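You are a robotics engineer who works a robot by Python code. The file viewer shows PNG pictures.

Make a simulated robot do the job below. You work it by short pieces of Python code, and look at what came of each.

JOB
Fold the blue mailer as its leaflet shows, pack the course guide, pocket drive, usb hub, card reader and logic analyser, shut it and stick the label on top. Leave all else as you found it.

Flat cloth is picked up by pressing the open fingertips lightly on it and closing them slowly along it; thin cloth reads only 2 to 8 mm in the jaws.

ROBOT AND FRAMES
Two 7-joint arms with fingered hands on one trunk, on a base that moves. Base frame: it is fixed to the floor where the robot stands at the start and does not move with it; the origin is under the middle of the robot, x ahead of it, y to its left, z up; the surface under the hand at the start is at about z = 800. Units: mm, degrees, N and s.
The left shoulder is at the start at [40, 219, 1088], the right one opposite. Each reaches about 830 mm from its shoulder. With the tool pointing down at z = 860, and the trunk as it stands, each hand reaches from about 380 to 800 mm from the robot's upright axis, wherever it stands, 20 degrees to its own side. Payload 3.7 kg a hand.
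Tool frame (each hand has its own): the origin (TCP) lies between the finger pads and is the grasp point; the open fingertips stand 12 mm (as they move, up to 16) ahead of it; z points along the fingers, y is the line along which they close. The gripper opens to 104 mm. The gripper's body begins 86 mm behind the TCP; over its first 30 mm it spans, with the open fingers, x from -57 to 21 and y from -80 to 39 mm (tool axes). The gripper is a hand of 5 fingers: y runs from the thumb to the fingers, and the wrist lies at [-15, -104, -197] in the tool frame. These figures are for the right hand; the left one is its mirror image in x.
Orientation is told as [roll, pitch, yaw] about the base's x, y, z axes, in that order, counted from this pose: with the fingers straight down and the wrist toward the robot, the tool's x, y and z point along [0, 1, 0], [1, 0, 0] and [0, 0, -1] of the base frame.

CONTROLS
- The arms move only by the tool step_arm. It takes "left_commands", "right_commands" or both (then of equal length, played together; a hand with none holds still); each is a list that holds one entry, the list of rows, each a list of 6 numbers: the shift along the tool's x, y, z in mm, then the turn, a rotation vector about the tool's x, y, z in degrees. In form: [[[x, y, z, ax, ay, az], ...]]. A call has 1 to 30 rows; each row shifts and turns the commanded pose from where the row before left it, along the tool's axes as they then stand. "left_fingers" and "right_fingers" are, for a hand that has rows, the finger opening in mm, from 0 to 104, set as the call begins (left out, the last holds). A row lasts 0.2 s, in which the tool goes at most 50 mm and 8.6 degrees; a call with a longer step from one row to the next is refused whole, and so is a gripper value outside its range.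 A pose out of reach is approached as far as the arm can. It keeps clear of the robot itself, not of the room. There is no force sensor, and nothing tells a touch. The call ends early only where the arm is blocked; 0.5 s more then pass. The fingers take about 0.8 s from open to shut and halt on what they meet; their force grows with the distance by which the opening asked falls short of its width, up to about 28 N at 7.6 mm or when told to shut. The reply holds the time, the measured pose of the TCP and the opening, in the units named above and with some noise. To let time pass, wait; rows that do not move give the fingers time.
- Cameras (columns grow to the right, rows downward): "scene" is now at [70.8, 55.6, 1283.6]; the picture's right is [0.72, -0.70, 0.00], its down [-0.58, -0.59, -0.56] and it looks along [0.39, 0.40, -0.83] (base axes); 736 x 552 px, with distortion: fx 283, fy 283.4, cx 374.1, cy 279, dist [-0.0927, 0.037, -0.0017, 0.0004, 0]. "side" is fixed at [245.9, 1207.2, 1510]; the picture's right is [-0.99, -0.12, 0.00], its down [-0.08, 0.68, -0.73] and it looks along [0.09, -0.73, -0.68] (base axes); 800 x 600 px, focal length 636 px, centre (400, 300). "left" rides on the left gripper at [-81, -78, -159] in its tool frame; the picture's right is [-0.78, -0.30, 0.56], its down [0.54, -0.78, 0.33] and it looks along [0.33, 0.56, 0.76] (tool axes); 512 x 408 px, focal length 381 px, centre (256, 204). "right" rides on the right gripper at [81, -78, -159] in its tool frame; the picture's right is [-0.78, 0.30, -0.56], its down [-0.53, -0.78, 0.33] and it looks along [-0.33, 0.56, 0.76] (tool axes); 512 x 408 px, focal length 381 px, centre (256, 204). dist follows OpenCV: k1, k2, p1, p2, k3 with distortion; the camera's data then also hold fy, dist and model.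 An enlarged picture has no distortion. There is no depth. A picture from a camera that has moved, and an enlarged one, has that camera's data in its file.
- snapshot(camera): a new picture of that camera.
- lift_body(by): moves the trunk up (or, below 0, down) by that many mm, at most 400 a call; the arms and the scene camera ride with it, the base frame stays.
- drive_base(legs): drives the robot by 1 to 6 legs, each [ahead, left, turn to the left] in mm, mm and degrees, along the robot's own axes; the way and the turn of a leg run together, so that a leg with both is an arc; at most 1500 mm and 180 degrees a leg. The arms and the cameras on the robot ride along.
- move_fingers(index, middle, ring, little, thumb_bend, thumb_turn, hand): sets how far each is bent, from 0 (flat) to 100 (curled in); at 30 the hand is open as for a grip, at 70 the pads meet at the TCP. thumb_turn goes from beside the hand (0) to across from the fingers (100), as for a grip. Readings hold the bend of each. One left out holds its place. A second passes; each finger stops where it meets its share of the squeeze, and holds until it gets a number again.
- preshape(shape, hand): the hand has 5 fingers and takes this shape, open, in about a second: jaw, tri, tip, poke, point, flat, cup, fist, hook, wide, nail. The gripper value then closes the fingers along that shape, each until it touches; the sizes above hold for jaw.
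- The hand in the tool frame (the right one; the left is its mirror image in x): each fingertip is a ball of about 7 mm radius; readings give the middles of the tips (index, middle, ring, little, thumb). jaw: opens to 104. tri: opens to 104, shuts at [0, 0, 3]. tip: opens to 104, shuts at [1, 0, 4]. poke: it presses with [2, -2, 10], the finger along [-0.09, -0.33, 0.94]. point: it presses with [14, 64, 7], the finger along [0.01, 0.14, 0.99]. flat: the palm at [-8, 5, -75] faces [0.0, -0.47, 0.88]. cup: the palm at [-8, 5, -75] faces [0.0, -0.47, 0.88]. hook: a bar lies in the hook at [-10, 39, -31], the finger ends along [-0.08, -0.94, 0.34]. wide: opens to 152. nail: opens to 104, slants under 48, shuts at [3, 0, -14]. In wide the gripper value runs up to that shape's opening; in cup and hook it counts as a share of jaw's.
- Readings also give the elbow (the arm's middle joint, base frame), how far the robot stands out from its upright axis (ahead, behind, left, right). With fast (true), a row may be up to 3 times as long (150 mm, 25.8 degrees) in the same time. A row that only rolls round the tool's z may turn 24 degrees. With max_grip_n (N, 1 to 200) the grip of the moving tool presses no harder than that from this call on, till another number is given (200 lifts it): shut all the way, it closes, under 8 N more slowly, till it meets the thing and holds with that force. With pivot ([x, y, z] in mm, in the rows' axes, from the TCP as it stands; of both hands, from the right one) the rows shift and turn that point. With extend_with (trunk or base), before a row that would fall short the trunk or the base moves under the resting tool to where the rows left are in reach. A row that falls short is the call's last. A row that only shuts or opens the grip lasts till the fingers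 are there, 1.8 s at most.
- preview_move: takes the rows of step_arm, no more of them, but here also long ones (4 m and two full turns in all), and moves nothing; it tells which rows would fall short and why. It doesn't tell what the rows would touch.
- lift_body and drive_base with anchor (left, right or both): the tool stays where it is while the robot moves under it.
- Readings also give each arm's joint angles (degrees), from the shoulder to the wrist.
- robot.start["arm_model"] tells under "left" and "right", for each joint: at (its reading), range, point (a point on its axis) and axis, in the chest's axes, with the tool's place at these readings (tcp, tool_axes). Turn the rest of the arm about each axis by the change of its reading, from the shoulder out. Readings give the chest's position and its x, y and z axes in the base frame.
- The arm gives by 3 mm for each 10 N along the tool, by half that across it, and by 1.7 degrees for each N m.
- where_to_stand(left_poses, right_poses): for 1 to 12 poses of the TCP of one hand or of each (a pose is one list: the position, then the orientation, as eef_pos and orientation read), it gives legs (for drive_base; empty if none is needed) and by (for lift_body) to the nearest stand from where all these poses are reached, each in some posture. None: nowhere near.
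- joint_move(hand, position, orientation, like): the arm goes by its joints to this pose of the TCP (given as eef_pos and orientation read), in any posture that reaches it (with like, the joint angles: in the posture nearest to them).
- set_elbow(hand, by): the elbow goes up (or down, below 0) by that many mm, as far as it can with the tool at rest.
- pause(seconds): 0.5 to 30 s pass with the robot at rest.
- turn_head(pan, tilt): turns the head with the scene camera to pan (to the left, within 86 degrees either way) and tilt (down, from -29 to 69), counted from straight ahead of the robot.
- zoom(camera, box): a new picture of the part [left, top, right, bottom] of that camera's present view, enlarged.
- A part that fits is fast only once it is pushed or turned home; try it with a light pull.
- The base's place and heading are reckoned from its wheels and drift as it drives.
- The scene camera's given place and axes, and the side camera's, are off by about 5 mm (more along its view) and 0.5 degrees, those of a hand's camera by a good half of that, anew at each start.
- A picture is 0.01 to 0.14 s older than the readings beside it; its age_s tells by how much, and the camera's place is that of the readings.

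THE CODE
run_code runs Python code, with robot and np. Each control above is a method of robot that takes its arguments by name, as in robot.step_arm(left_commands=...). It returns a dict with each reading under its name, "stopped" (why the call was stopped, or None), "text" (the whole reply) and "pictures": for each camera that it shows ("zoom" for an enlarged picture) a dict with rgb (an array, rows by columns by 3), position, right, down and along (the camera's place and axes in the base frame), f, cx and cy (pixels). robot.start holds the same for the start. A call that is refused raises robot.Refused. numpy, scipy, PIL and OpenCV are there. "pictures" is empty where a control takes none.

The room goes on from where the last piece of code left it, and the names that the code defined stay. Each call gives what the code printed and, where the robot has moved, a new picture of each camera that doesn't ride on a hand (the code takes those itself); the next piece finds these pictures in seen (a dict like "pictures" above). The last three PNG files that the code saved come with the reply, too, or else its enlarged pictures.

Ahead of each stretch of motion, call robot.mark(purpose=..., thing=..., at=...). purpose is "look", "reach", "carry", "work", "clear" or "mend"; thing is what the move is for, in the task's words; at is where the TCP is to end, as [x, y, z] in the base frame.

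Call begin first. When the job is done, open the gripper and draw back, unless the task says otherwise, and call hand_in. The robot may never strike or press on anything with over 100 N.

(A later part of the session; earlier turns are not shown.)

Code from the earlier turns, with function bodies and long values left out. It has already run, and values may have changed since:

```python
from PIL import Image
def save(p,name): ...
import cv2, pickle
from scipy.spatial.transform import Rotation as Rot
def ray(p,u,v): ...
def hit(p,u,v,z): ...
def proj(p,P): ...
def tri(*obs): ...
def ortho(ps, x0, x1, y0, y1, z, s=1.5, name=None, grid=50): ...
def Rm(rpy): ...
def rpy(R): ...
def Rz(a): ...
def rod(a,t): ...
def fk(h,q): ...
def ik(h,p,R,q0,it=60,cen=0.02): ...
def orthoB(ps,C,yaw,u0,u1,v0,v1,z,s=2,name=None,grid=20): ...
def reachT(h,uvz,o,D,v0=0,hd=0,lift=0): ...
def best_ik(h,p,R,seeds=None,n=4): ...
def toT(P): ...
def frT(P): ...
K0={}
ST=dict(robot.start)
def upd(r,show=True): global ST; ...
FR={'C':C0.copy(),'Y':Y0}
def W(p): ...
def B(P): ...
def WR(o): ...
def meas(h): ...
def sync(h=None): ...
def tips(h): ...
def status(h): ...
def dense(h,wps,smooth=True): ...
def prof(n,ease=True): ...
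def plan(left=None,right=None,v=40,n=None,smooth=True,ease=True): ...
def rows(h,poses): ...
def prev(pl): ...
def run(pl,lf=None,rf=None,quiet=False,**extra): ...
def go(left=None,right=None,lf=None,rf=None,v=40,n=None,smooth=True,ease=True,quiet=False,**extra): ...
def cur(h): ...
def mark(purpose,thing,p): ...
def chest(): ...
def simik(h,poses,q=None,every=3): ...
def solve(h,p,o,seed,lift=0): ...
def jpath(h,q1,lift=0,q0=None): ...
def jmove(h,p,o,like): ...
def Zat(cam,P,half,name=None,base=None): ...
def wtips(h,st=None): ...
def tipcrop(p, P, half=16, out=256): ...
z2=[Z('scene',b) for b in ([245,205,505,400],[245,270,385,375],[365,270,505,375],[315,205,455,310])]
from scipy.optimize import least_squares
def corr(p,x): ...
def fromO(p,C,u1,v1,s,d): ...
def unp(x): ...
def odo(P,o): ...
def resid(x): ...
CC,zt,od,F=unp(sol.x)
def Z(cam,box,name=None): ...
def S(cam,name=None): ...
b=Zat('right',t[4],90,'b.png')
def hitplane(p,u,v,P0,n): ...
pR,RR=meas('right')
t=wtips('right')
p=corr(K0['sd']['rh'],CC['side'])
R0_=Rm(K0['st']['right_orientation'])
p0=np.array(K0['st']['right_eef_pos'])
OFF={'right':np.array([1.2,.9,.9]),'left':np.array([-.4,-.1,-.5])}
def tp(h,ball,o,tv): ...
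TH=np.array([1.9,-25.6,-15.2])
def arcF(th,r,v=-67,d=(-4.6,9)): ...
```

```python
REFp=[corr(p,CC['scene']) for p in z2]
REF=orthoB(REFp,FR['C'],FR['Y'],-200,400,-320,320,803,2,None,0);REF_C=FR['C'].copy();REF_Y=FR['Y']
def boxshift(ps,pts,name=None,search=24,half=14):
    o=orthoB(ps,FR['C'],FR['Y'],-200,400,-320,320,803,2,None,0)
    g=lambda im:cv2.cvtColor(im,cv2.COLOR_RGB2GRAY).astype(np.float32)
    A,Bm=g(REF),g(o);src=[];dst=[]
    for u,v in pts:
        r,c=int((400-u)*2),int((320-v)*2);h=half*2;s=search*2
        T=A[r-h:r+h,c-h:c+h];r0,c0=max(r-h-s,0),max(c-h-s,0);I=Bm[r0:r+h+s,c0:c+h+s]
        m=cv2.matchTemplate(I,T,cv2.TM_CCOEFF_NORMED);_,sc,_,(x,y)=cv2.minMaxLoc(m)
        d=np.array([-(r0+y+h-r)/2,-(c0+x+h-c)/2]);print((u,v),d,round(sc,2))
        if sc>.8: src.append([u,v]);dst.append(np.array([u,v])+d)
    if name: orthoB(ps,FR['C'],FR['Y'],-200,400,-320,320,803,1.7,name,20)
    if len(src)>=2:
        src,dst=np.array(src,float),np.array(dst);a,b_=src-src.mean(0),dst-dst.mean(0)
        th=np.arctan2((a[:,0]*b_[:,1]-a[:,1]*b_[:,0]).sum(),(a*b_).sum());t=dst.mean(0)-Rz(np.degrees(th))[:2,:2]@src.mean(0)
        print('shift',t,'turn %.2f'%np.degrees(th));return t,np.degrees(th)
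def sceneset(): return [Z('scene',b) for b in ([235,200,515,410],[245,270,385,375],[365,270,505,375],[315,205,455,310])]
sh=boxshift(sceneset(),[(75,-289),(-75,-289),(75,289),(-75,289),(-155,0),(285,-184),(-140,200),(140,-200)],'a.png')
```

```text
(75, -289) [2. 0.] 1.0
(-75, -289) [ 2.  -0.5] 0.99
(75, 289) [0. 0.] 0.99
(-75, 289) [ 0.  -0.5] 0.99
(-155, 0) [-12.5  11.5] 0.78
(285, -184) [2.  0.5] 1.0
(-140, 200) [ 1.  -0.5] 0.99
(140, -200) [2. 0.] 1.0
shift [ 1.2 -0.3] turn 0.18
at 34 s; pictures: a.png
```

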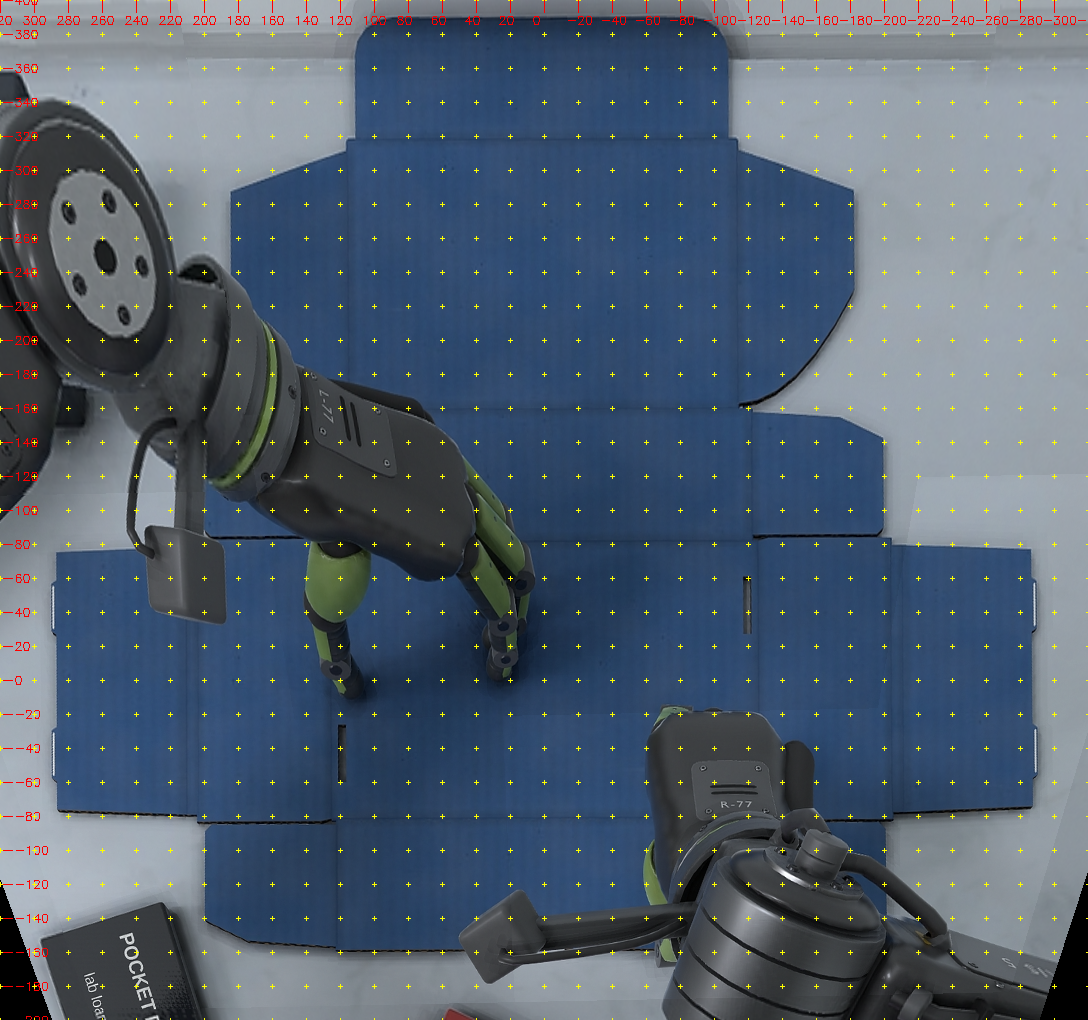

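```python
def adopt(sh):
    t,th=sh;FR['C']=W([t[0],t[1],0]);FR['Y']+=th
adopt(sh)
mark('mend','blue mailer front wall',[-138,-69,812])
go(right=[([-138,-69,814],[0,-10,0])],rf=56,n=5)
p=Zat('right',wtips('right')[4],90,'a.png')
print(ST['right_bend'])
```

```text
right: tcp[-139.2  -69.   812.7] rpy[  0.2 -10.1  -0.2] d(meas-cmd)[-1.2  0.  -1.3] dang[ 0.2 -0.1 -0.2] gap 55.7 q[ 34.  32. -71. 128.  -3. -95.  75.] elbow[-327. -367.  928.]
   index [-105.7  -69.7  827.1] mid [-151.1  -77.8  858.1] thumb [-176.3  -69.8  814.9] | tool [-0.6, 35.5, -8.3] [-0.9, -36.1, -8.7]
[53.0, 93.0, 95.0, 96.0, 38.0, 100.0]
at 35 s; pictures: scene, side, a.png
```

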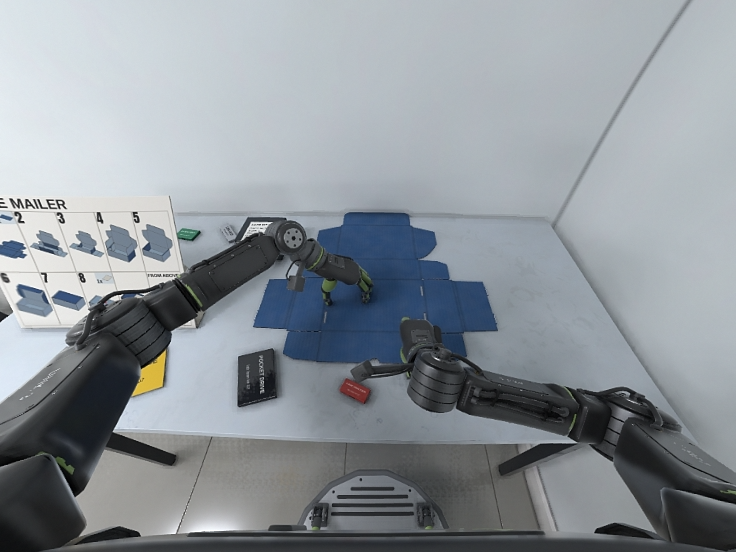

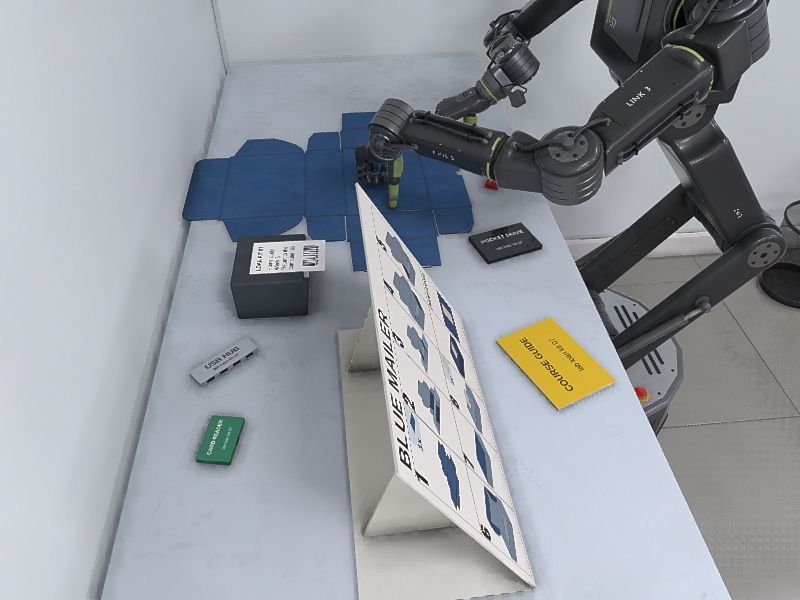

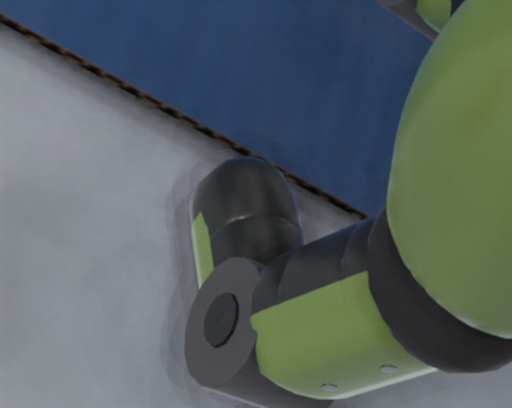

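```python
pR,RR=meas('right');t=wtips('right');bl=hitplane(p,246,207,t[4],RR[:,0]);print(B(bl))
for off in (4,5.5,7,9):
    J=hitplane(p,221,319,t[4]+RR[:,0]*off,RR[:,0]);d=B(t[4])-B(J);print(off,d,np.linalg.norm(d[[0,2]]),np.degrees(np.arctan2(-d[2],d[0])))
TH=np.array([-.5,-36,-8.7]);OFF['right']=np.array([0,0,0.])
mark('mend','blue mailer front wall',tp('right',[-159,-69,807],[0,-10,0],TH)[0])
pl=plan(left=[([-1,70,809],[0,0,-80])],right=[tp('right',[-170,-69,807],[0,-10,0],TH)],n=4);run(pl)
Zat('right',wtips('right')[4],60,'a.png')
go(right=[tp('right',[-159,-69,807],[0,-10,0],TH)],n=5)
Zat('right',wtips('right')[4],60,'b.png');status('left')
```

```text
[-175.5  -69.8  811.6]
4 [19.4 -4.  -3.9] 19.752344404456256 11.246176058607098
5.5 [20.4 -5.5 -6.4] 21.34563935580104 17.48377362411336
7 [21.3 -7.  -9. ] 23.155539771587584 22.801752696725686
9 [ 22.7  -9.  -12.4] 25.82630985442265 28.66403101335822
left: tcp[  0.2  68.6 814.9] rpy[  0.1  -0.5 -80. ] d(meas-cmd)[ 1.2 -1.4  5.9] dang[-0.5 -0.2 -0. ] gap 69.2 q[ 62.  27. -69.  72.  91. -61. -47.] elbow[-239.  348. 1026.]
   index [  1.5  26.4 810.5] mid [ 18.6  29.4 811.5] thumb [ -7.  110.6 811.8] | tool [-6.1, 41.8, 4.8] [0.2, -42.6, 2.7]
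right: tcp[-134.2  -69.7  806.3] rpy[  0.2 -10.   -0.2] d(meas-cmd)[-1.1 -1.2  1.6] dang[ 0.2 -0.  -0.2] gap 55.5 q[ 34.  32. -71. 126.  -3. -93.  75.] elbow[-326. -367.  928.]
   index [-100.7  -70.5  820.6] mid [-146.   -78.6  851.7] thumb [-171.2  -70.5  808.6] | tool [-0.6, 35.5, -8.3] [-0.9, -36.1, -8.7]
right: tcp[-123.5  -68.7  807.2] rpy[ 0.1 -9.8 -0. ] d(meas-cmd)[-1.4 -0.2  2.5] dang[0.1 0.2 0. ] gap 56.4 q[ 34.  31. -70. 125.  -2. -92.  74.] elbow[-323. -367.  931.]
   index [-89.9 -69.3 821.4] mid [-135.1  -77.5  852.7] thumb [-161.8  -69.1  807.9] | tool [-0.6, 35.5, -8.3] [-0.4, -37.7, -7.2]
left: tcp[ -0.   69.7 814.4] rpy[  0.    0.  -79.9] d(meas-cmd)[ 1.  -0.3  5.4] dang[0.  0.  0.1] gap 62.9 q[ 62.  27. -69.  72.  90. -61. -47.] elbow[-241.  350. 1027.]
   index [  0.2  32.6 810.5] mid [ 17.9  31.5 811.1] thumb [ -6.9 106.9 811.3] | tool [-6.3, 36.6, 3.9] [-0.2, -37.8, 3.1]
at 38 s; pictures: scene, side, a.png, b.png
```

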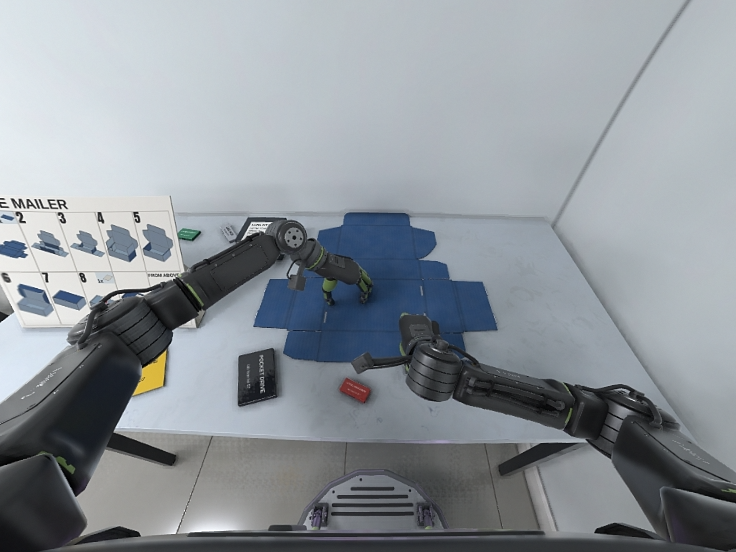

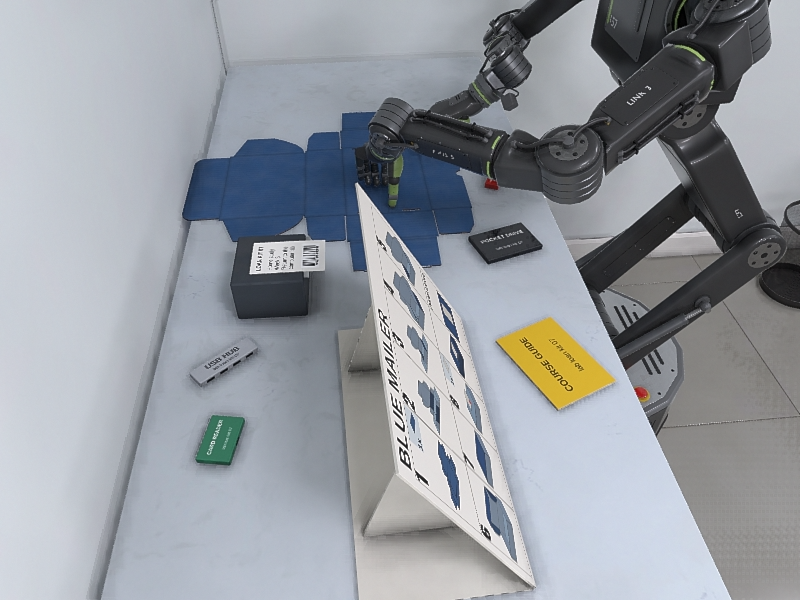

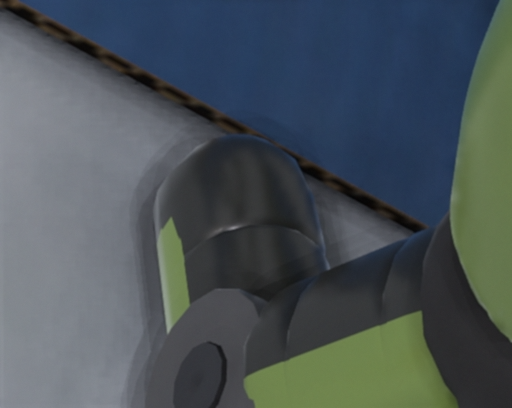

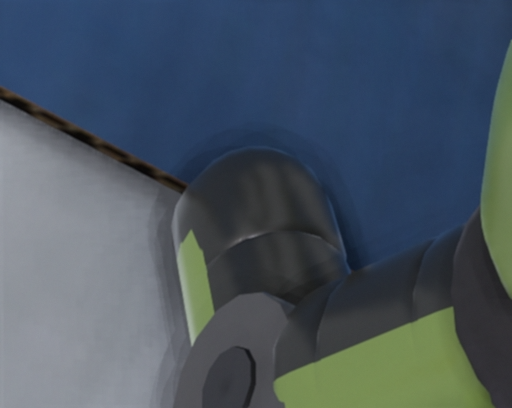

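```python
def edgeF(tag=''):
    p=S('right');o=orthoB([p],FR['C'],FR['Y'],-180,-60,-62,30,803,4,None,0).astype(float)
    bl=(o[...,2]-o[...,0]);out=[]
    for v in (-45,-30,20):
        c=int((30-v)*4);col=bl[:,c-8:c+8].mean(1);thr=.5*np.median(col[60:200]);r=np.where(col>thr)[0].max()
        g=o[:,c-8:c+8].mean((1,2));rc=40+np.argmin(cv2.GaussianBlur(g[:,None],(1,5),0)[40:130,0])
        out.append((-60-r/4,-60-rc/4))
    print(tag,'edge,crease u:',out);return p
p=edgeF('pressed')
mark('work','blue mailer front wall',tp('right',[-158.5,-69,813],[0,-10,0],TH)[0])
go(right=[tp('right',[-158.5,-69,811],[0,-10,0],TH)],n=2);edgeF('811');Zat('right',wtips('right')[4],60,'a.png')
go(right=[tp('right',[-158.3,-69,814],[0,-10,0],TH)],n=2);edgeF('814');Zat('right',wtips('right')[4],60,'b.png')
```

```text
pressed edge,crease u: [(np.float64(-160.75), np.float64(-82.5)), (np.float64(-160.5), np.float64(-82.75)), (np.float64(-160.5), np.float64(-82.75))]
right: tcp[-123.4  -69.1  807.3] rpy[ 0.1 -9.6 -0. ] d(meas-cmd)[-1.8 -0.6 -1.4] dang[0.1 0.4 0. ] gap 56.4 q[ 35.  31. -70. 125.  -2. -92.  74.] elbow[-323. -367.  931.]
   index [-89.7 -69.8 821.4] mid [-134.8  -77.9  852.8] thumb [-162.5  -68.7  809.7] | tool [-0.6, 35.5, -8.3] [0.5, -38.2, -8.9]
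811 edge,crease u: [(np.float64(-160.5), np.float64(-82.5)), (np.float64(-160.5), np.float64(-82.75)), (np.float64(-160.5), np.float64(-82.5))]
right: tcp[-123.9  -69.   810.6] rpy[ 0.1 -9.5  0.1] d(meas-cmd)[-2.6 -0.5 -1.1] dang[0.1 0.5 0.1] gap 56.0 q[ 35.  31. -70. 125.  -1. -93.  73.] elbow[-322. -365.  932.]
   index [-90.3 -69.6 824.6] mid [-135.3  -77.8  856.1] thumb [-161.9  -68.8  814. ] | tool [-0.6, 35.5, -8.3] [0.3, -36.9, -9.6]
814 edge,crease u: [(np.float64(-158.25), np.float64(-82.0)), (np.float64(-158.25), np.float64(-82.0)), (np.float64(-158.25), np.float64(-82.25))]
at 40 s; pictures: scene, side, a.png, b.png
```

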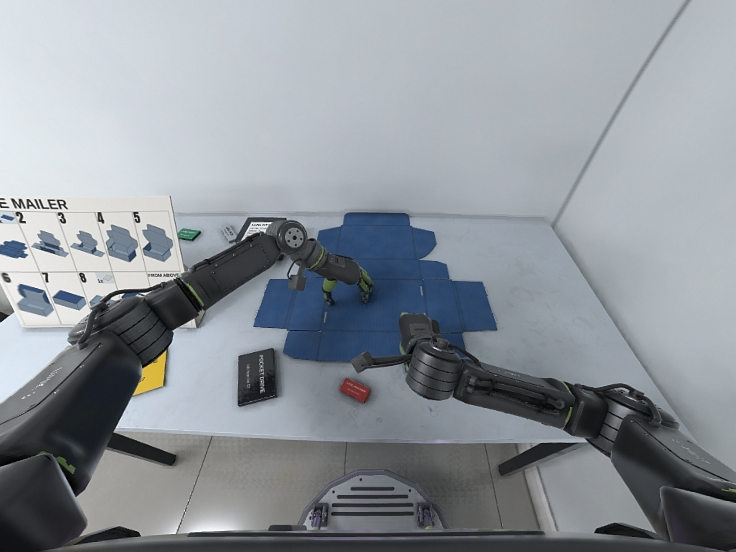

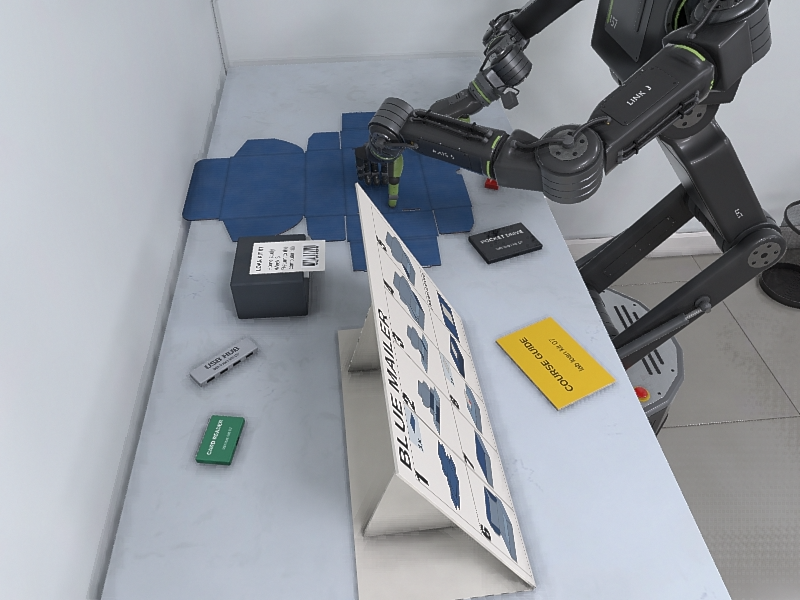

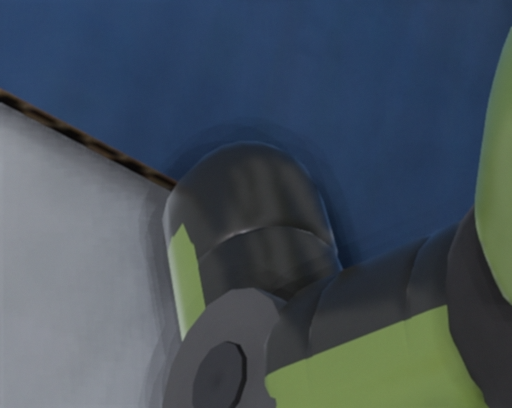

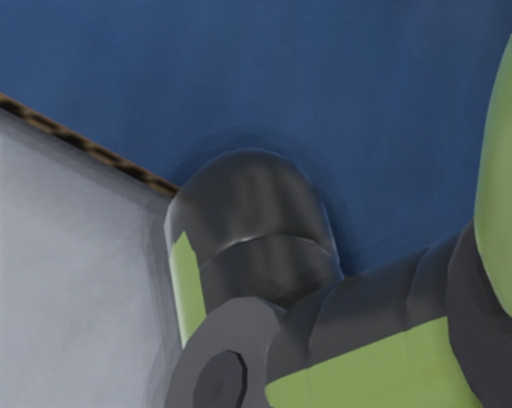

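```python
aF=lambda a,r=75.2:tp('right',arcF(a,r,-69,(-2,9)),[0,-10,0],TH)
mark('work','blue mailer front wall',aF(40)[0])
go(right=[aF(a) for a in (8,13,18,23,28,34,40)],n=9)
S('right','a.png');Zat('right',wtips('right')[4],60,'b.png');Z('side',[400,150,533,250],'c.png');status('left')
```

```text
right: tcp[-102.9  -70.6  857.6] rpy[ -0.  -10.    0.1] d(meas-cmd)[ 1.1 -2.1  1.6] dang[-0.  -0.   0.1] gap 55.2 q[ 40.  30. -65. 127.   6. -97.  70.] elbow[-298. -359.  946.]
   index [-69.3 -71.1 871.9] mid [-114.6  -79.3  903. ] thumb [-140.4  -70.5  860.3] | tool [-0.6, 35.5, -8.3] [0.1, -36.5, -9.2]
left: tcp[  0.2  68.2 814.8] rpy[ -0.1   0.  -80. ] d(meas-cmd)[ 1.2 -1.8  5.8] dang[-0.   0.1 -0. ] gap 65.5 q[ 62.  27. -69.  72.  90. -61. -47.] elbow[-240.  349. 1027.]
   index [  1.8  27.4 811.3] mid [ 17.9  29.2 811.4] thumb [ -6.4 107.1 811.9] | tool [-5.5, 40.5, 3.5] [0.2, -39.4, 2.9]
at 42 s; pictures: scene, side, a.png, b.png, c.png
```

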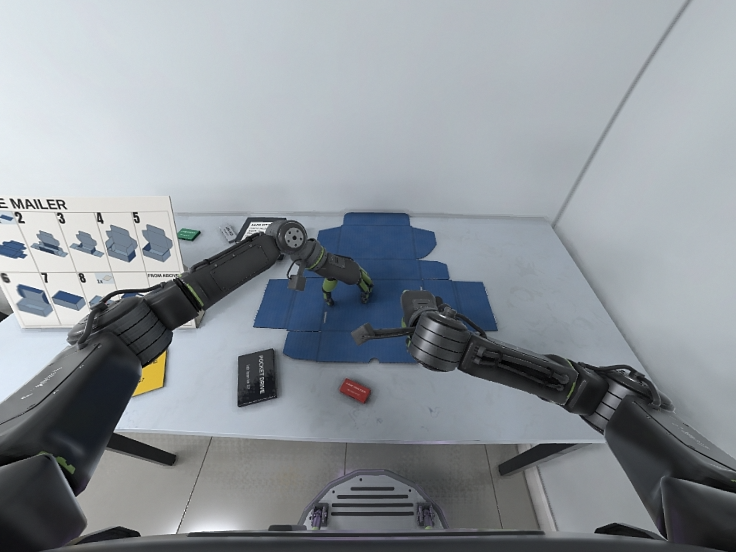

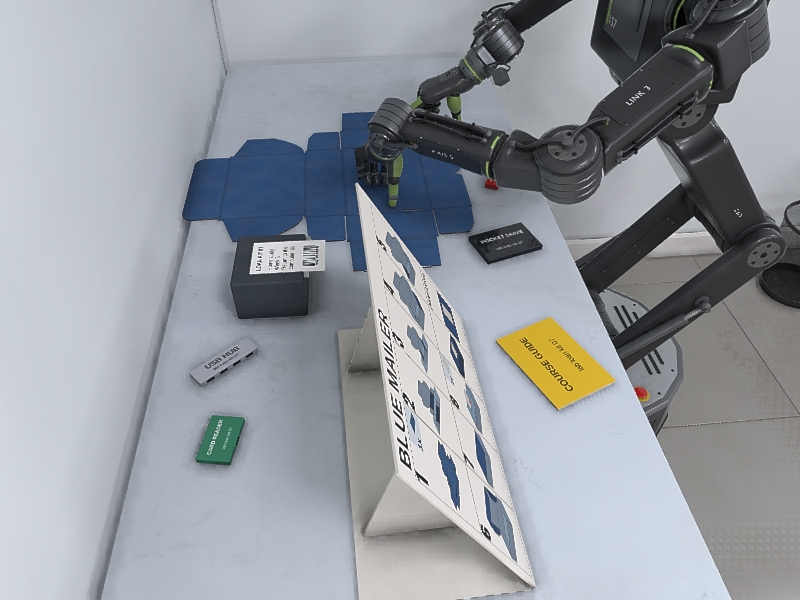

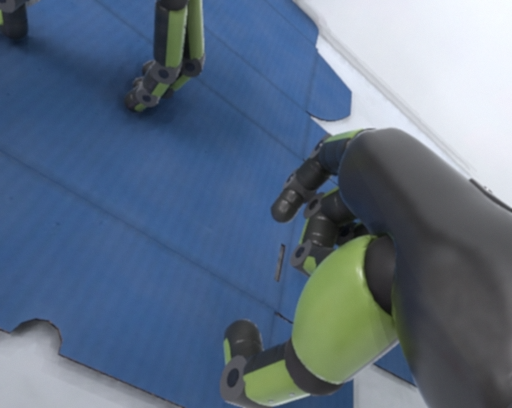

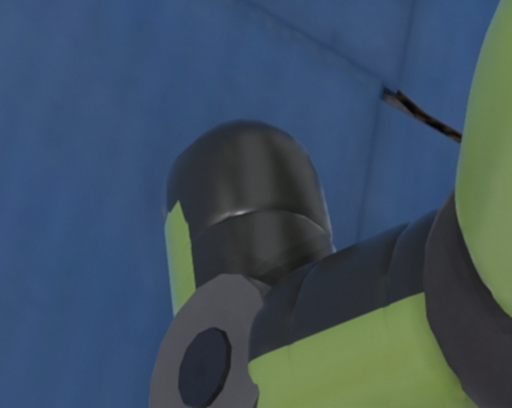

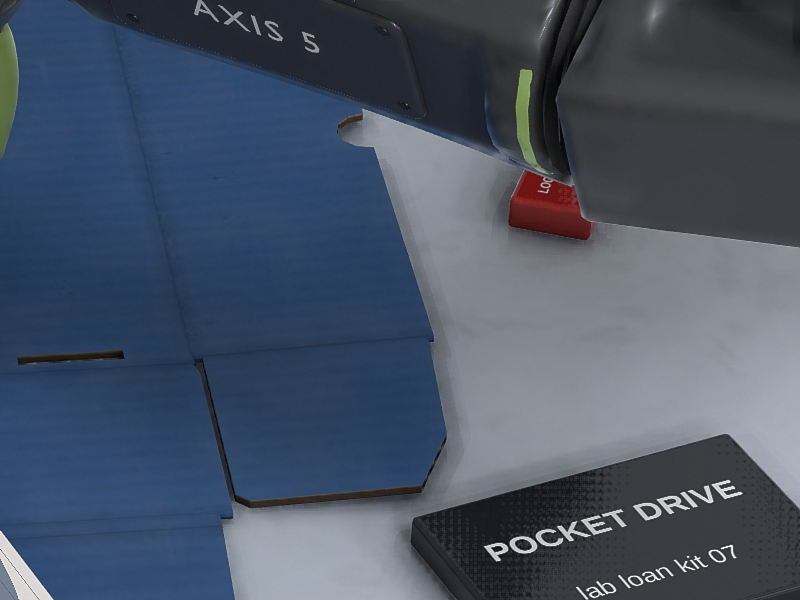

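```python
def rx(a): return Rot.from_euler('x',a,degrees=True).as_matrix()
def ry(a): return Rot.from_euler('y',a,degrees=True).as_matrix()
# panel model: inner (top) face outlines in the flat blank, hinges at height ZH
ZT=803;ZH=801.5
PAN={'floor':(None,None,None,[(-81.3,-126.5),(81.3,-126.5),(81.3,126.5),(-81.3,126.5)]),
'F':('floor',(-81.3,0),(0,1,0),[(-81.3,-123.5),(-160,-123.5),(-160,-10.5),(-149.5,0),(-160,10.5),(-160,123.5),(-81.3,123.5)]),
'Bk':('floor',(81.3,0),(0,-1,0),[(81.3,-123.5),(158.7,-123.5),(158.7,123.5),(81.3,123.5)]),
'lid':('Bk',(158.7,0),(0,-1,0),[(158.7,-114.5),(316.5,-114.5),(316.5,114.5),(158.7,114.5)]),
'tuck':('lid',(316.5,0),(0,-1,0),[(316.5,-110),(367,-110),(381,-103),(387,-89),(387,89),(381,103),(367,110),(316.5,110)])}
for sn,s in(('L',1),('R',-1)):
    ax=(s,0,0)
    PAN['eF'+sn]=('F',(0,s*123.5),ax,[(-84,s*123.5),(-84,s*197),(-87,s*200.5),(-142,s*200.5),(-155,s*175),(-158,s*123.5)])
    PAN['eB'+sn]=('Bk',(0,s*123.5),ax,[(84,s*123.5),(84,s*197),(87,s*200.5),(142,s*200.5),(153.5,s*175),(156.5,s*123.5)])
    PAN['o'+sn]=('floor',(0,s*126.5),ax,[(-82.8,s*126.5),(-82.8,s*205),(82.8,s*205),(82.8,s*126.5)])
    PAN['s'+sn]=('o'+sn,(0,s*205),ax,[(-78.5,s*205),(-78.5,s*211.5),(78.5,s*211.5),(78.5,s*205)])
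    PAN['i'+sn]=('s'+sn,(0,s*211.5),ax,[(-78.5,s*211.5),(-75.7,s*287.3),(-58,s*287.3),(-56,s*290.5),(-30,s*290.5),(-28,s*287.3),(28,s*287.3),(30,s*290.5),(56,s*290.5),(58,s*287.3),(75.7,s*287.3),(78.5,s*211.5)])
    PAN['w'+sn]=('lid',(0,s*114.5),ax,[(160,s*114.5),(165,s*132),(176,s*149),(197,s*168),(227,s*184),(287,s*184),(310,s*114.5)])
ANG={k:0. for k in PAN}
def xf(k,A=None):
    A=A or ANG;par,h,ax,_=PAN[k]
    if par is None: return np.eye(3),np.zeros(3)
    R,t=xf(par,A);H=np.array([h[0],h[1],ZH]);Ri=Rot.from_rotvec(np.radians(A[k])*np.array(ax,float)).as_matrix()
    return R@Ri,R@(H-Ri@H)+t
def ppt(k,u,v,z=None,A=None):
    R,t=xf(k,A);return R@np.array([u,v,ZT if z is None else z])+t
def Wn(P): return np.atleast_2d(P)@Rz(FR['Y']).T+FR['C']
def overlay(p,name,A=None,keys=None,gam=.75,z=None):
    im=(255*(np.asarray(p['rgb'])/255.)**gam).astype(np.uint8).copy()
    for k in keys or PAN:
        P=Wn([ppt(k,u,v,z,A) for u,v in PAN[k][3]])
        if ((P-p['position'])@p['along']).min()<10: continue
        uv=proj(p,P);cv2.polylines(im,[np.round(uv*8).astype(np.int32)],True,(255,60,0),1,cv2.LINE_AA,3)
    if name: Image.fromarray(im).save(name)
    return im
def fitang(obs,keys,A=None):
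    # obs: (picture,(px,py),panel,(u,v[,z]))
    A=dict(A or ANG)
    def f(x):
        A.update(zip(keys,x));return np.concatenate([(proj(p,Wn(ppt(k,*uv,A=A)))[0]-px)*np.linalg.norm(p['position']-Wn(ppt(k,*uv,A=A))[0])/p['f'] for p,px,k,uv in obs])
    s=least_squares(f,[A[k] for k in keys]);print({k:round(float(x),1) for k,x in zip(keys,s.x)},'res mm',s.fun);return dict(zip(keys,s.x))
p=edgeF();overlay(p,'a.png')
q=Z('scene',[275,290,400,384]);overlay(q,'b.png')
print(B(p['position']))
```

```text
edge,crease u: [(np.float64(-158.75), np.float64(-82.0)), (np.float64(-158.75), np.float64(-82.25)), (np.float64(-151.5), np.float64(-81.75))]
[-210.7   12.   999.2]
at 42 s; pictures: a.png, b.png
```

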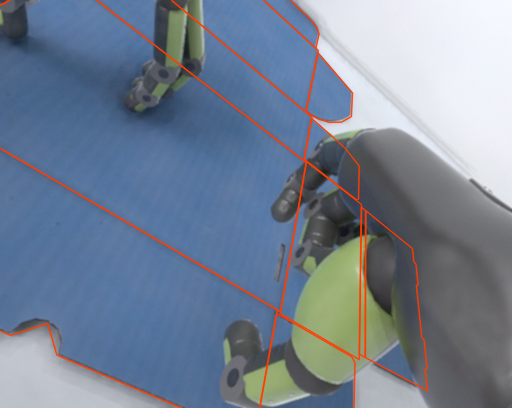

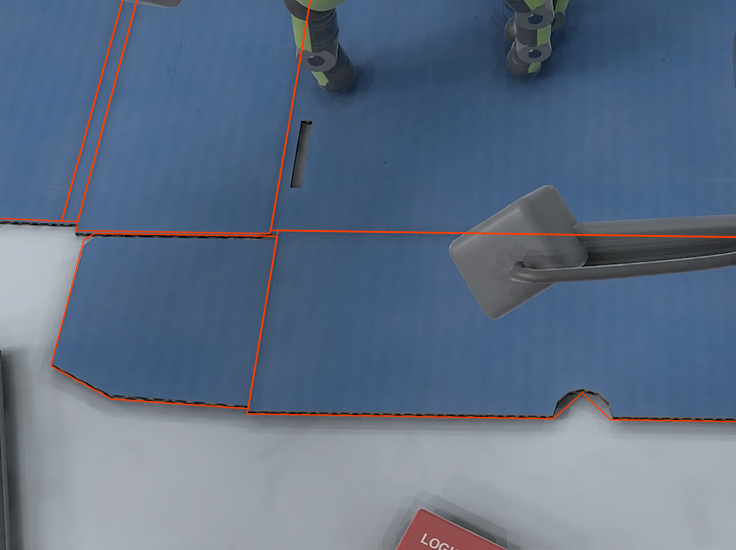

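```python
TH=np.array([.5,-59.1,1.9])
mark('mend','blue mailer front wall',tp('right',[-164.5,-69,807],[0,-10,0],TH)[0])
pl=plan(left=[([-.5,69.5,810.5],[0,0,-80])],right=[tp('right',[-176,-69,830],[0,-10,0],TH),tp('right',[-174,-69,807],[0,-10,0],TH)],n=7);run(pl,rf=104)
go(right=[tp('right',[-164.3,-69,807],[0,-10,0],TH)],n=3)
Zat('right',wtips('right')[4],90,'a.png')
def bF(a,pre=3,pitch=-25):
    t=np.radians(a);r=78.7-pre;w=np.clip((a-45)/45,0,1)
    d=(1-w)*np.array([-7.4,1.5-4*min(a,30)/30])+w*8.9*np.array([-np.sin(t),-np.cos(t)])
    return tp('right',[-81.3-r*np.cos(t)+d[0],-69,801.5+r*np.sin(t)+d[1]],[0,pitch,0],TH)
mark('work','blue mailer front wall',bF(30)[0])
go(right=[bF(7,3,-14),bF(12,3,-19),bF(18,3,-23),bF(24,3),bF(30,3)],n=7)
overlay(S('right'),'b.png',dict(ANG,F=30),['floor','F','eFL','eFR']);overlay(Z('side',[400,150,533,250]),'c.png',dict(ANG,F=30),['floor','F','eFL','eFR'])
```

```text
left: tcp[  1.7  68.2 814.3] rpy[ -0.1   0.  -80. ] d(meas-cmd)[ 2.2 -1.3  3.8] dang[-0.   0.1 -0. ] gap 65.9 q[ 62.  27. -69.  72.  91. -62. -47.] elbow[-240.  350. 1028.]
   index [  3.3  27.4 810.8] mid [ 19.3  29.2 810.9] thumb [ -5.  107.  811.4] | tool [-5.5, 40.5, 3.5] [0.2, -39.4, 2.9]
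right: tcp[-115.2  -71.   819.1] rpy[  0.1 -10.    0.1] d(meas-cmd)[ 1.  -1.5 -0. ] dang[0.1 0.  0.1] gap 92.9 q[ 36.  31. -69. 125.   0. -93.  73.] elbow[-315. -364.  937.]
   index [-58.  -70.8 827.1] mid [-126.9  -79.8  864.5] thumb [-174.1  -71.1  807.2] | tool [0.1, 57.7, 2.1] [0.0, -60.1, 1.5]
right: tcp[-107.   -67.3  820. ] rpy[ 0.1 -9.9  0.1] d(meas-cmd)[-0.6  2.2  0.9] dang[0.1 0.1 0.1] gap 91.4 q[ 37.  31. -69. 124.   1. -92.  72.] elbow[-310. -362.  940.]
   index [-49.8 -67.1 827.9] mid [-118.7  -76.1  865.5] thumb [-166.   -67.4  808.2] | tool [0.1, 57.7, 2.1] [0.0, -60.1, 1.5]
right: tcp[-101.2  -70.5  863.2] rpy[ -0.  -25.1   0.2] d(meas-cmd)[ 0.3 -1.  -0.3] dang[ 0.  -0.1  0.2] gap 97.3 q[ 37.  33. -73. 130. -16. -93.  75.] elbow[-316. -371.  942.]
   index [-48.1 -70.2 885.8] mid [-124.4  -79.3  904. ] thumb [-153.7  -70.6  836.3] | tool [0.1, 57.7, 2.1] [0.1, -59.0, 2.1]
at 47 s; pictures: scene, side, a.png, b.png, c.png
```

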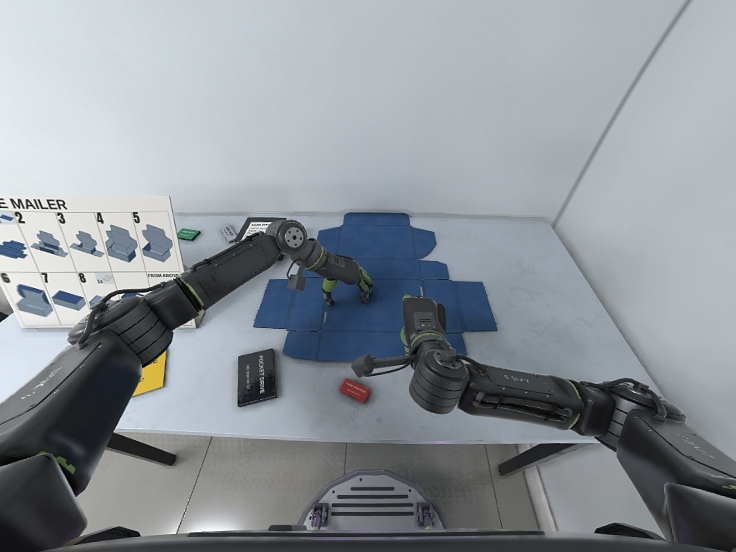

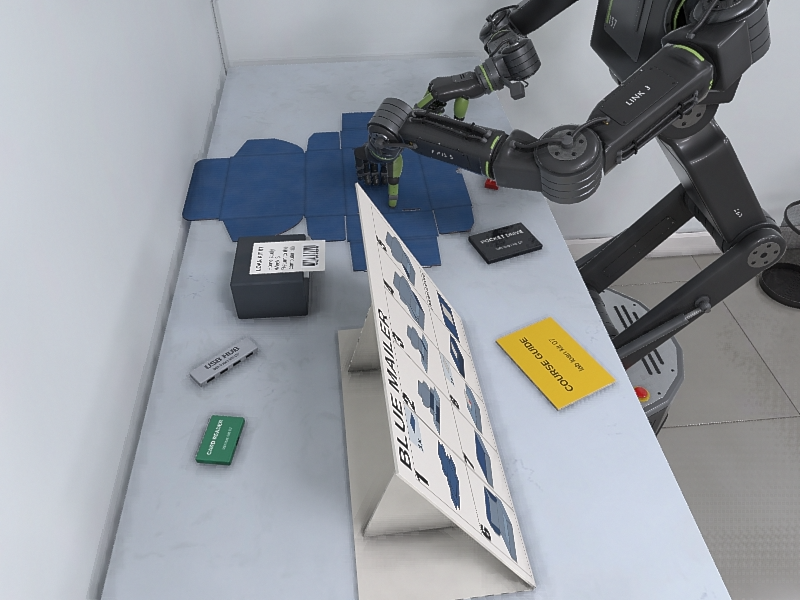

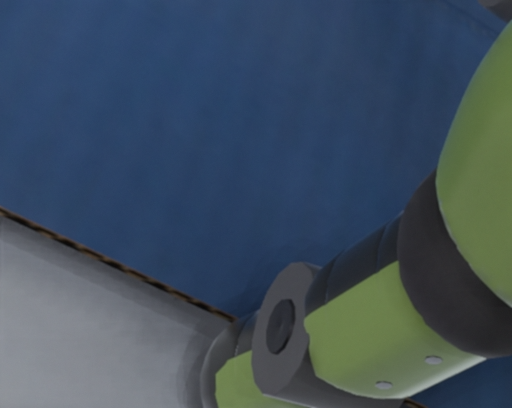

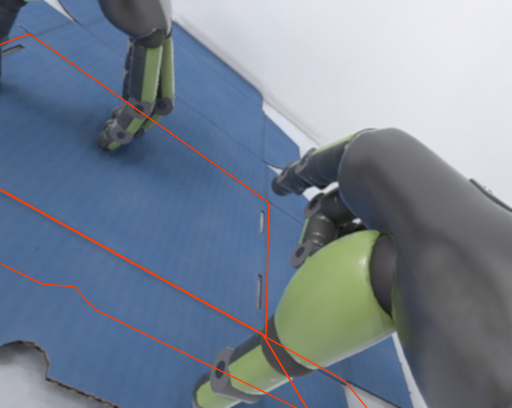

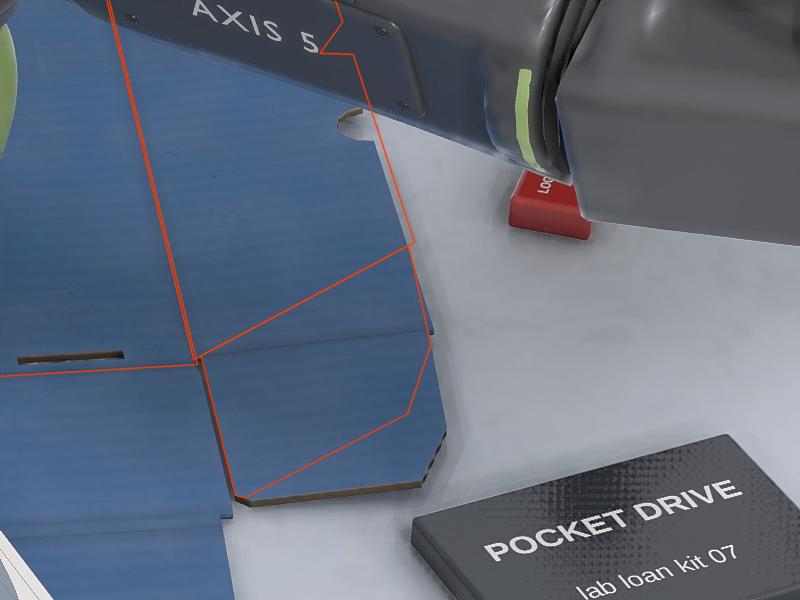

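```python
sd=Z('side',[400,150,533,250])
ANG.update(fitang([(sd,(433,330),'F',(-160,123.5)),(sd,(446,430),'F',(-142,200.5))],['F']))
mark('mend','blue mailer front wall',tp('right',[-161.5,-69,807.3],[0,-10,0],TH)[0])
go(right=[tp('right',[-174,-69,826],[0,-12,0],TH),tp('right',[-173,-69,807.3],[0,-5,0],TH)],n=6)
go(right=[tp('right',[-161.5,-69,807.3],[0,-8,0],TH)],n=3)
mark('work','blue mailer front wall',tp('right',[-157,-69,818],[0,-32,0],TH)[0])
go(right=[tp('right',[-160.5,-69,809],[0,-18,0],TH),tp('right',[-159,-69,813],[0,-27,0],TH),tp('right',[-157,-69,818],[0,-32,0],TH)],n=6)
Zat('right',wtips('right')[4],130,'a.png');overlay(Z('side',[400,150,533,250]),'c.png',dict(ANG,F=15),['floor','F','eFL','eFR']);status('left')
```

```text
{'F': 10.4} res mm [ 1.8 -7.4 -5.7 10.4]
right: tcp[-113.1  -69.1  815.2] rpy[ 0.1 -5.   0.1] d(meas-cmd)[1.2 0.4 0.9] dang[0.1 0.  0.1] gap 97.3 q[ 37.  30. -66. 123.   7. -94.  70.] elbow[-311. -356.  937.]
   index [-55.4 -68.9 818.1] mid [-120.8  -77.9  861.5] thumb [-171.7  -69.1  808. ] | tool [0.1, 57.7, 2.1] [0.1, -59.0, 2.1]
right: tcp[-102.7  -69.8  819.3] rpy[ 0.2 -7.8 -0. ] d(meas-cmd)[ 0.6 -0.3  1.9] dang[0.2 0.2 0. ] gap 97.5 q[ 37.  31. -67. 123.   4. -92.  71.] elbow[-310. -361.  940.]
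   index [-45.2 -69.7 825.1] mid [-112.7  -78.6  865.1] thumb [-164.   -68.3  809.9] | tool [0.1, 57.7, 2.1] [1.5, -62.0, 1.0]
right: tcp[-111.2  -68.5  850.7] rpy[  0.  -31.4   0.1] d(meas-cmd)[-3.3  1.  -0.2] dang[-0.   0.6  0.1] gap 97.5 q[ 33.  33. -78. 129. -28. -90.  79.] elbow[-333. -375.  928.]
   index [-60.9 -68.4 879. ] mid [-138.7  -77.3  888.7] thumb [-163.6  -69.1  817.7] | tool [0.1, 57.7, 2.1] [-0.5, -61.9, 0.9]
left: tcp[  1.6  68.4 814.3] rpy[ -0.1   0.  -80. ] d(meas-cmd)[ 2.1 -1.1  3.8] dang[-0.   0.1 -0. ] gap 66.3 q[ 62.  27. -69.  72.  91. -61. -47.] elbow[-240.  347. 1023.]
   index [  2.5  27.  810.7] mid [ 19.2  29.4 810.9] thumb [ -5.7 106.6 811.5] | tool [-6.3, 41.0, 3.6] [-0.6, -38.9, 2.8]
at 53 s; pictures: scene, side, a.png, c.png
```

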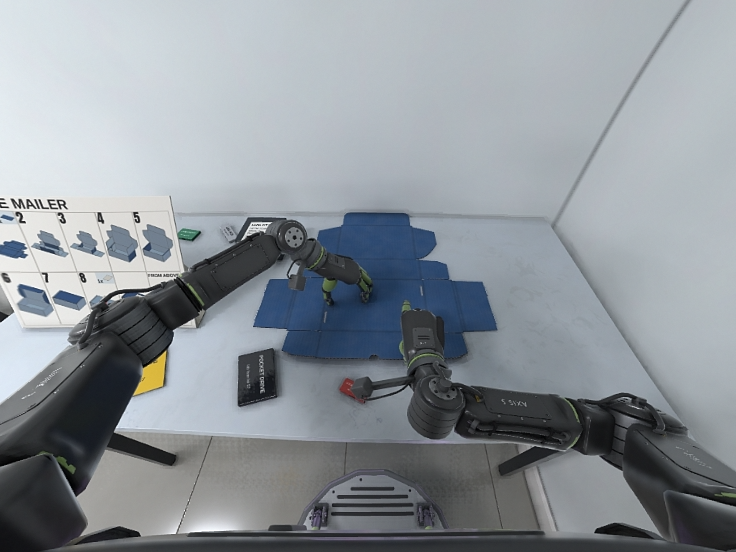

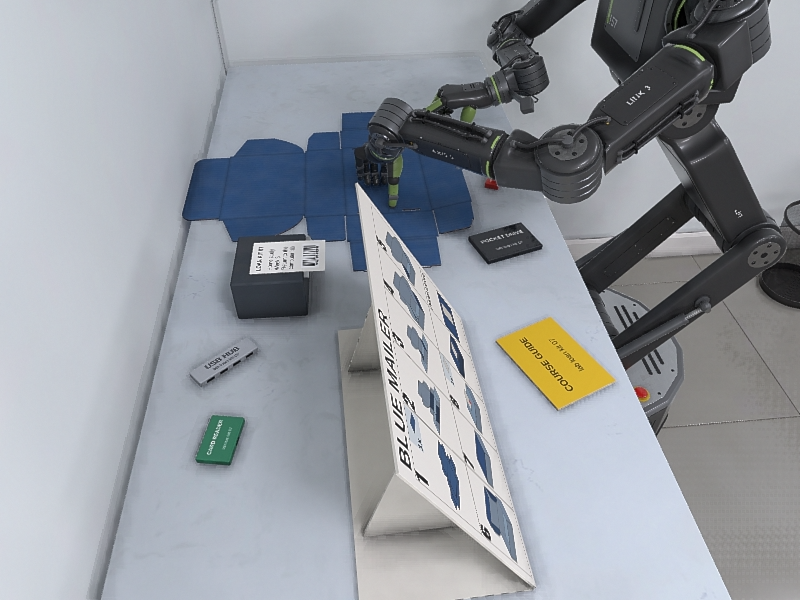

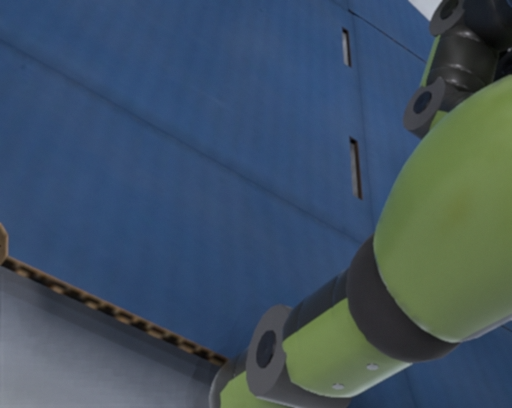

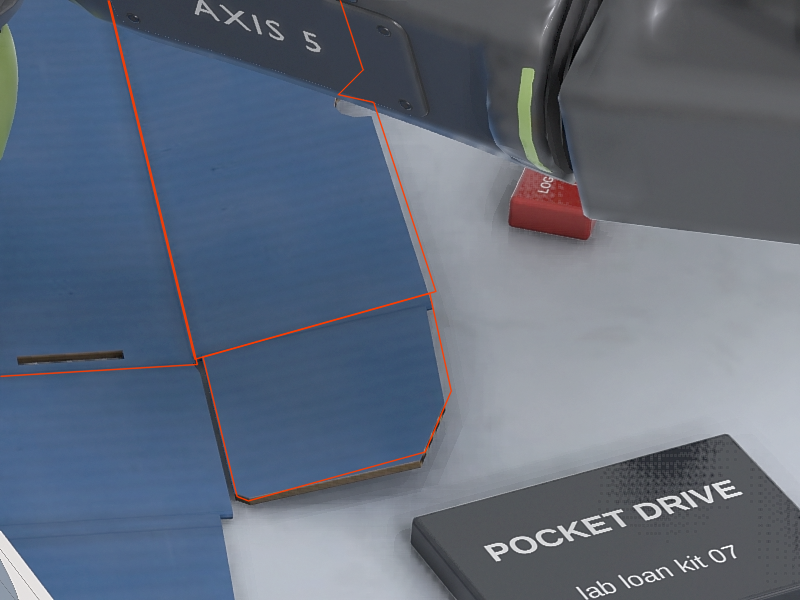

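```python
mark('work','blue mailer front wall',bF(65,8,-32)[0])
go(right=[bF(20,7,-32),bF(28,7,-32),bF(36,7,-32),bF(45,7,-32),bF(55,7,-32),bF(65,8,-32)],n=7)
S('right','a.png');overlay(Z('side',[400,150,533,250]),'c.png',dict(ANG,F=65),['floor','F','eFL','eFR']);status('left')
```

```text
right: tcp[-69.  -68.9 896.6] rpy[ -0.  -32.    0.1] d(meas-cmd)[0.7 0.6 1.2] dang[ 0.  -0.   0.1] gap 92.9 q[ 40.  32. -72. 128. -19. -91.  74.] elbow[-306. -367.  945.]
   index [-19.  -68.7 925.4] mid [-97.  -77.6 934.3] thumb [-117.7  -68.   863.4] | tool [0.1, 57.7, 2.1] [1.0, -58.9, 2.4]
left: tcp[  1.9  68.5 814.3] rpy[ -0.1   0.  -80. ] d(meas-cmd)[ 2.4 -1.   3.8] dang[-0.   0.1 -0. ] gap 66.3 q[ 62.  27. -69.  72.  90. -62. -47.] elbow[-239.  346. 1026.]
   index [  2.8  27.  810.7] mid [ 19.6  29.4 810.9] thumb [ -5.9 108.2 812.2] | tool [-6.3, 41.0, 3.6] [-0.8, -40.5, 2.1]
at 55 s; pictures: scene, side, a.png, c.png
```

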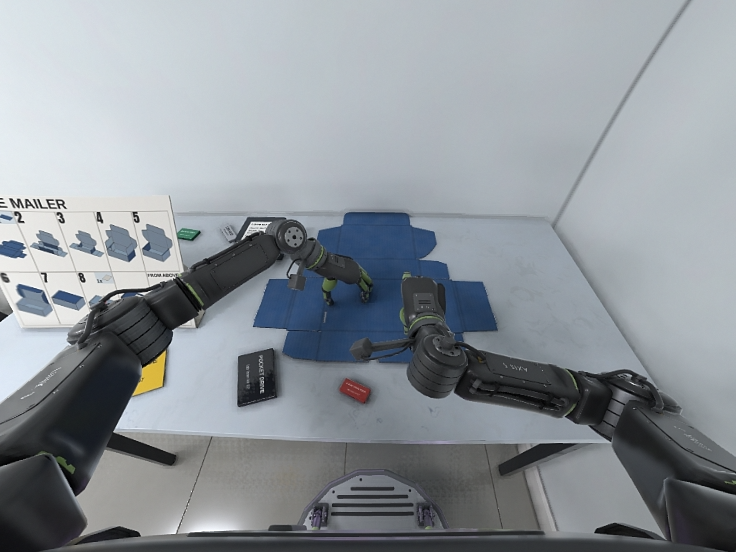

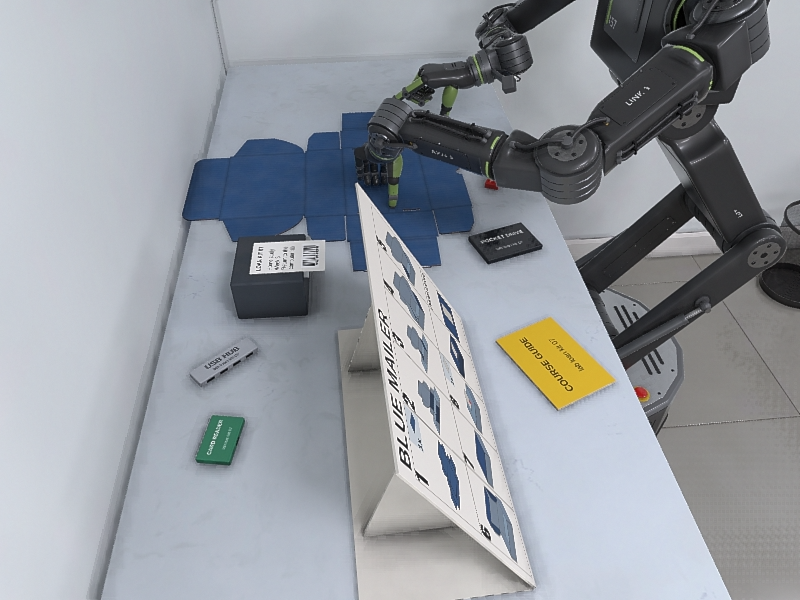

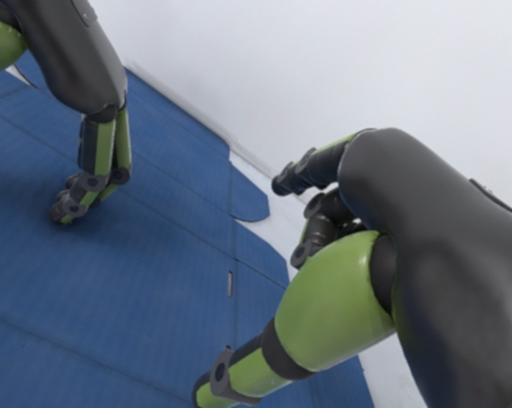

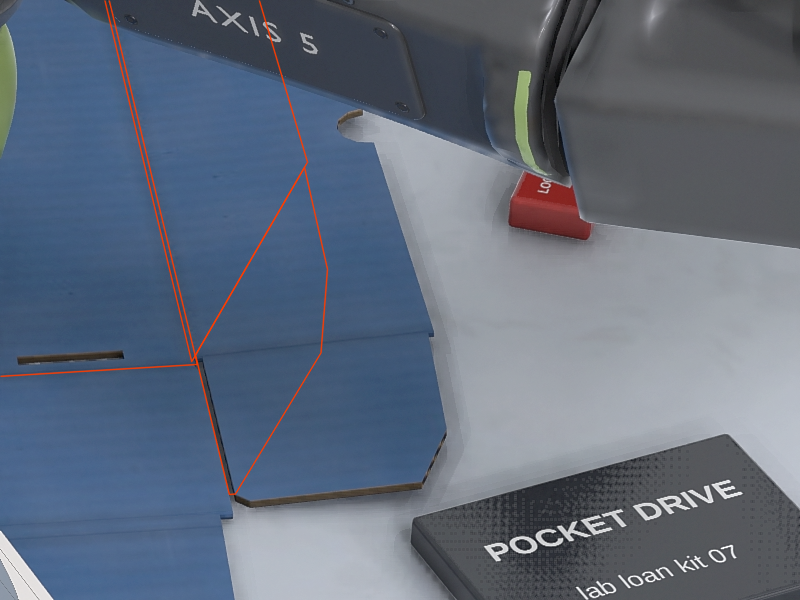

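```python
sh=boxshift(sceneset(),[(75,-289),(-75,-289),(75,289),(-75,289),(285,-184),(140,-200),(380,100),(380,-100)],'a.png')
Z('scene',[300,240,425,334],'b.png')
```

```text
(75, -289) [0. 0.] 1.0
(-75, -289) [0. 0.] 0.99
(75, 289) [0. 0.] 0.99
(-75, 289) [0. 0.] 1.0
(285, -184) [0. 0.] 1.0
(140, -200) [0. 0.] 1.0
(380, 100) [0. 0.] 1.0
(380, -100) [0. 0.] 0.99
shift [0. 0.] turn 0.00
at 59 s; pictures: a.png, b.png
```

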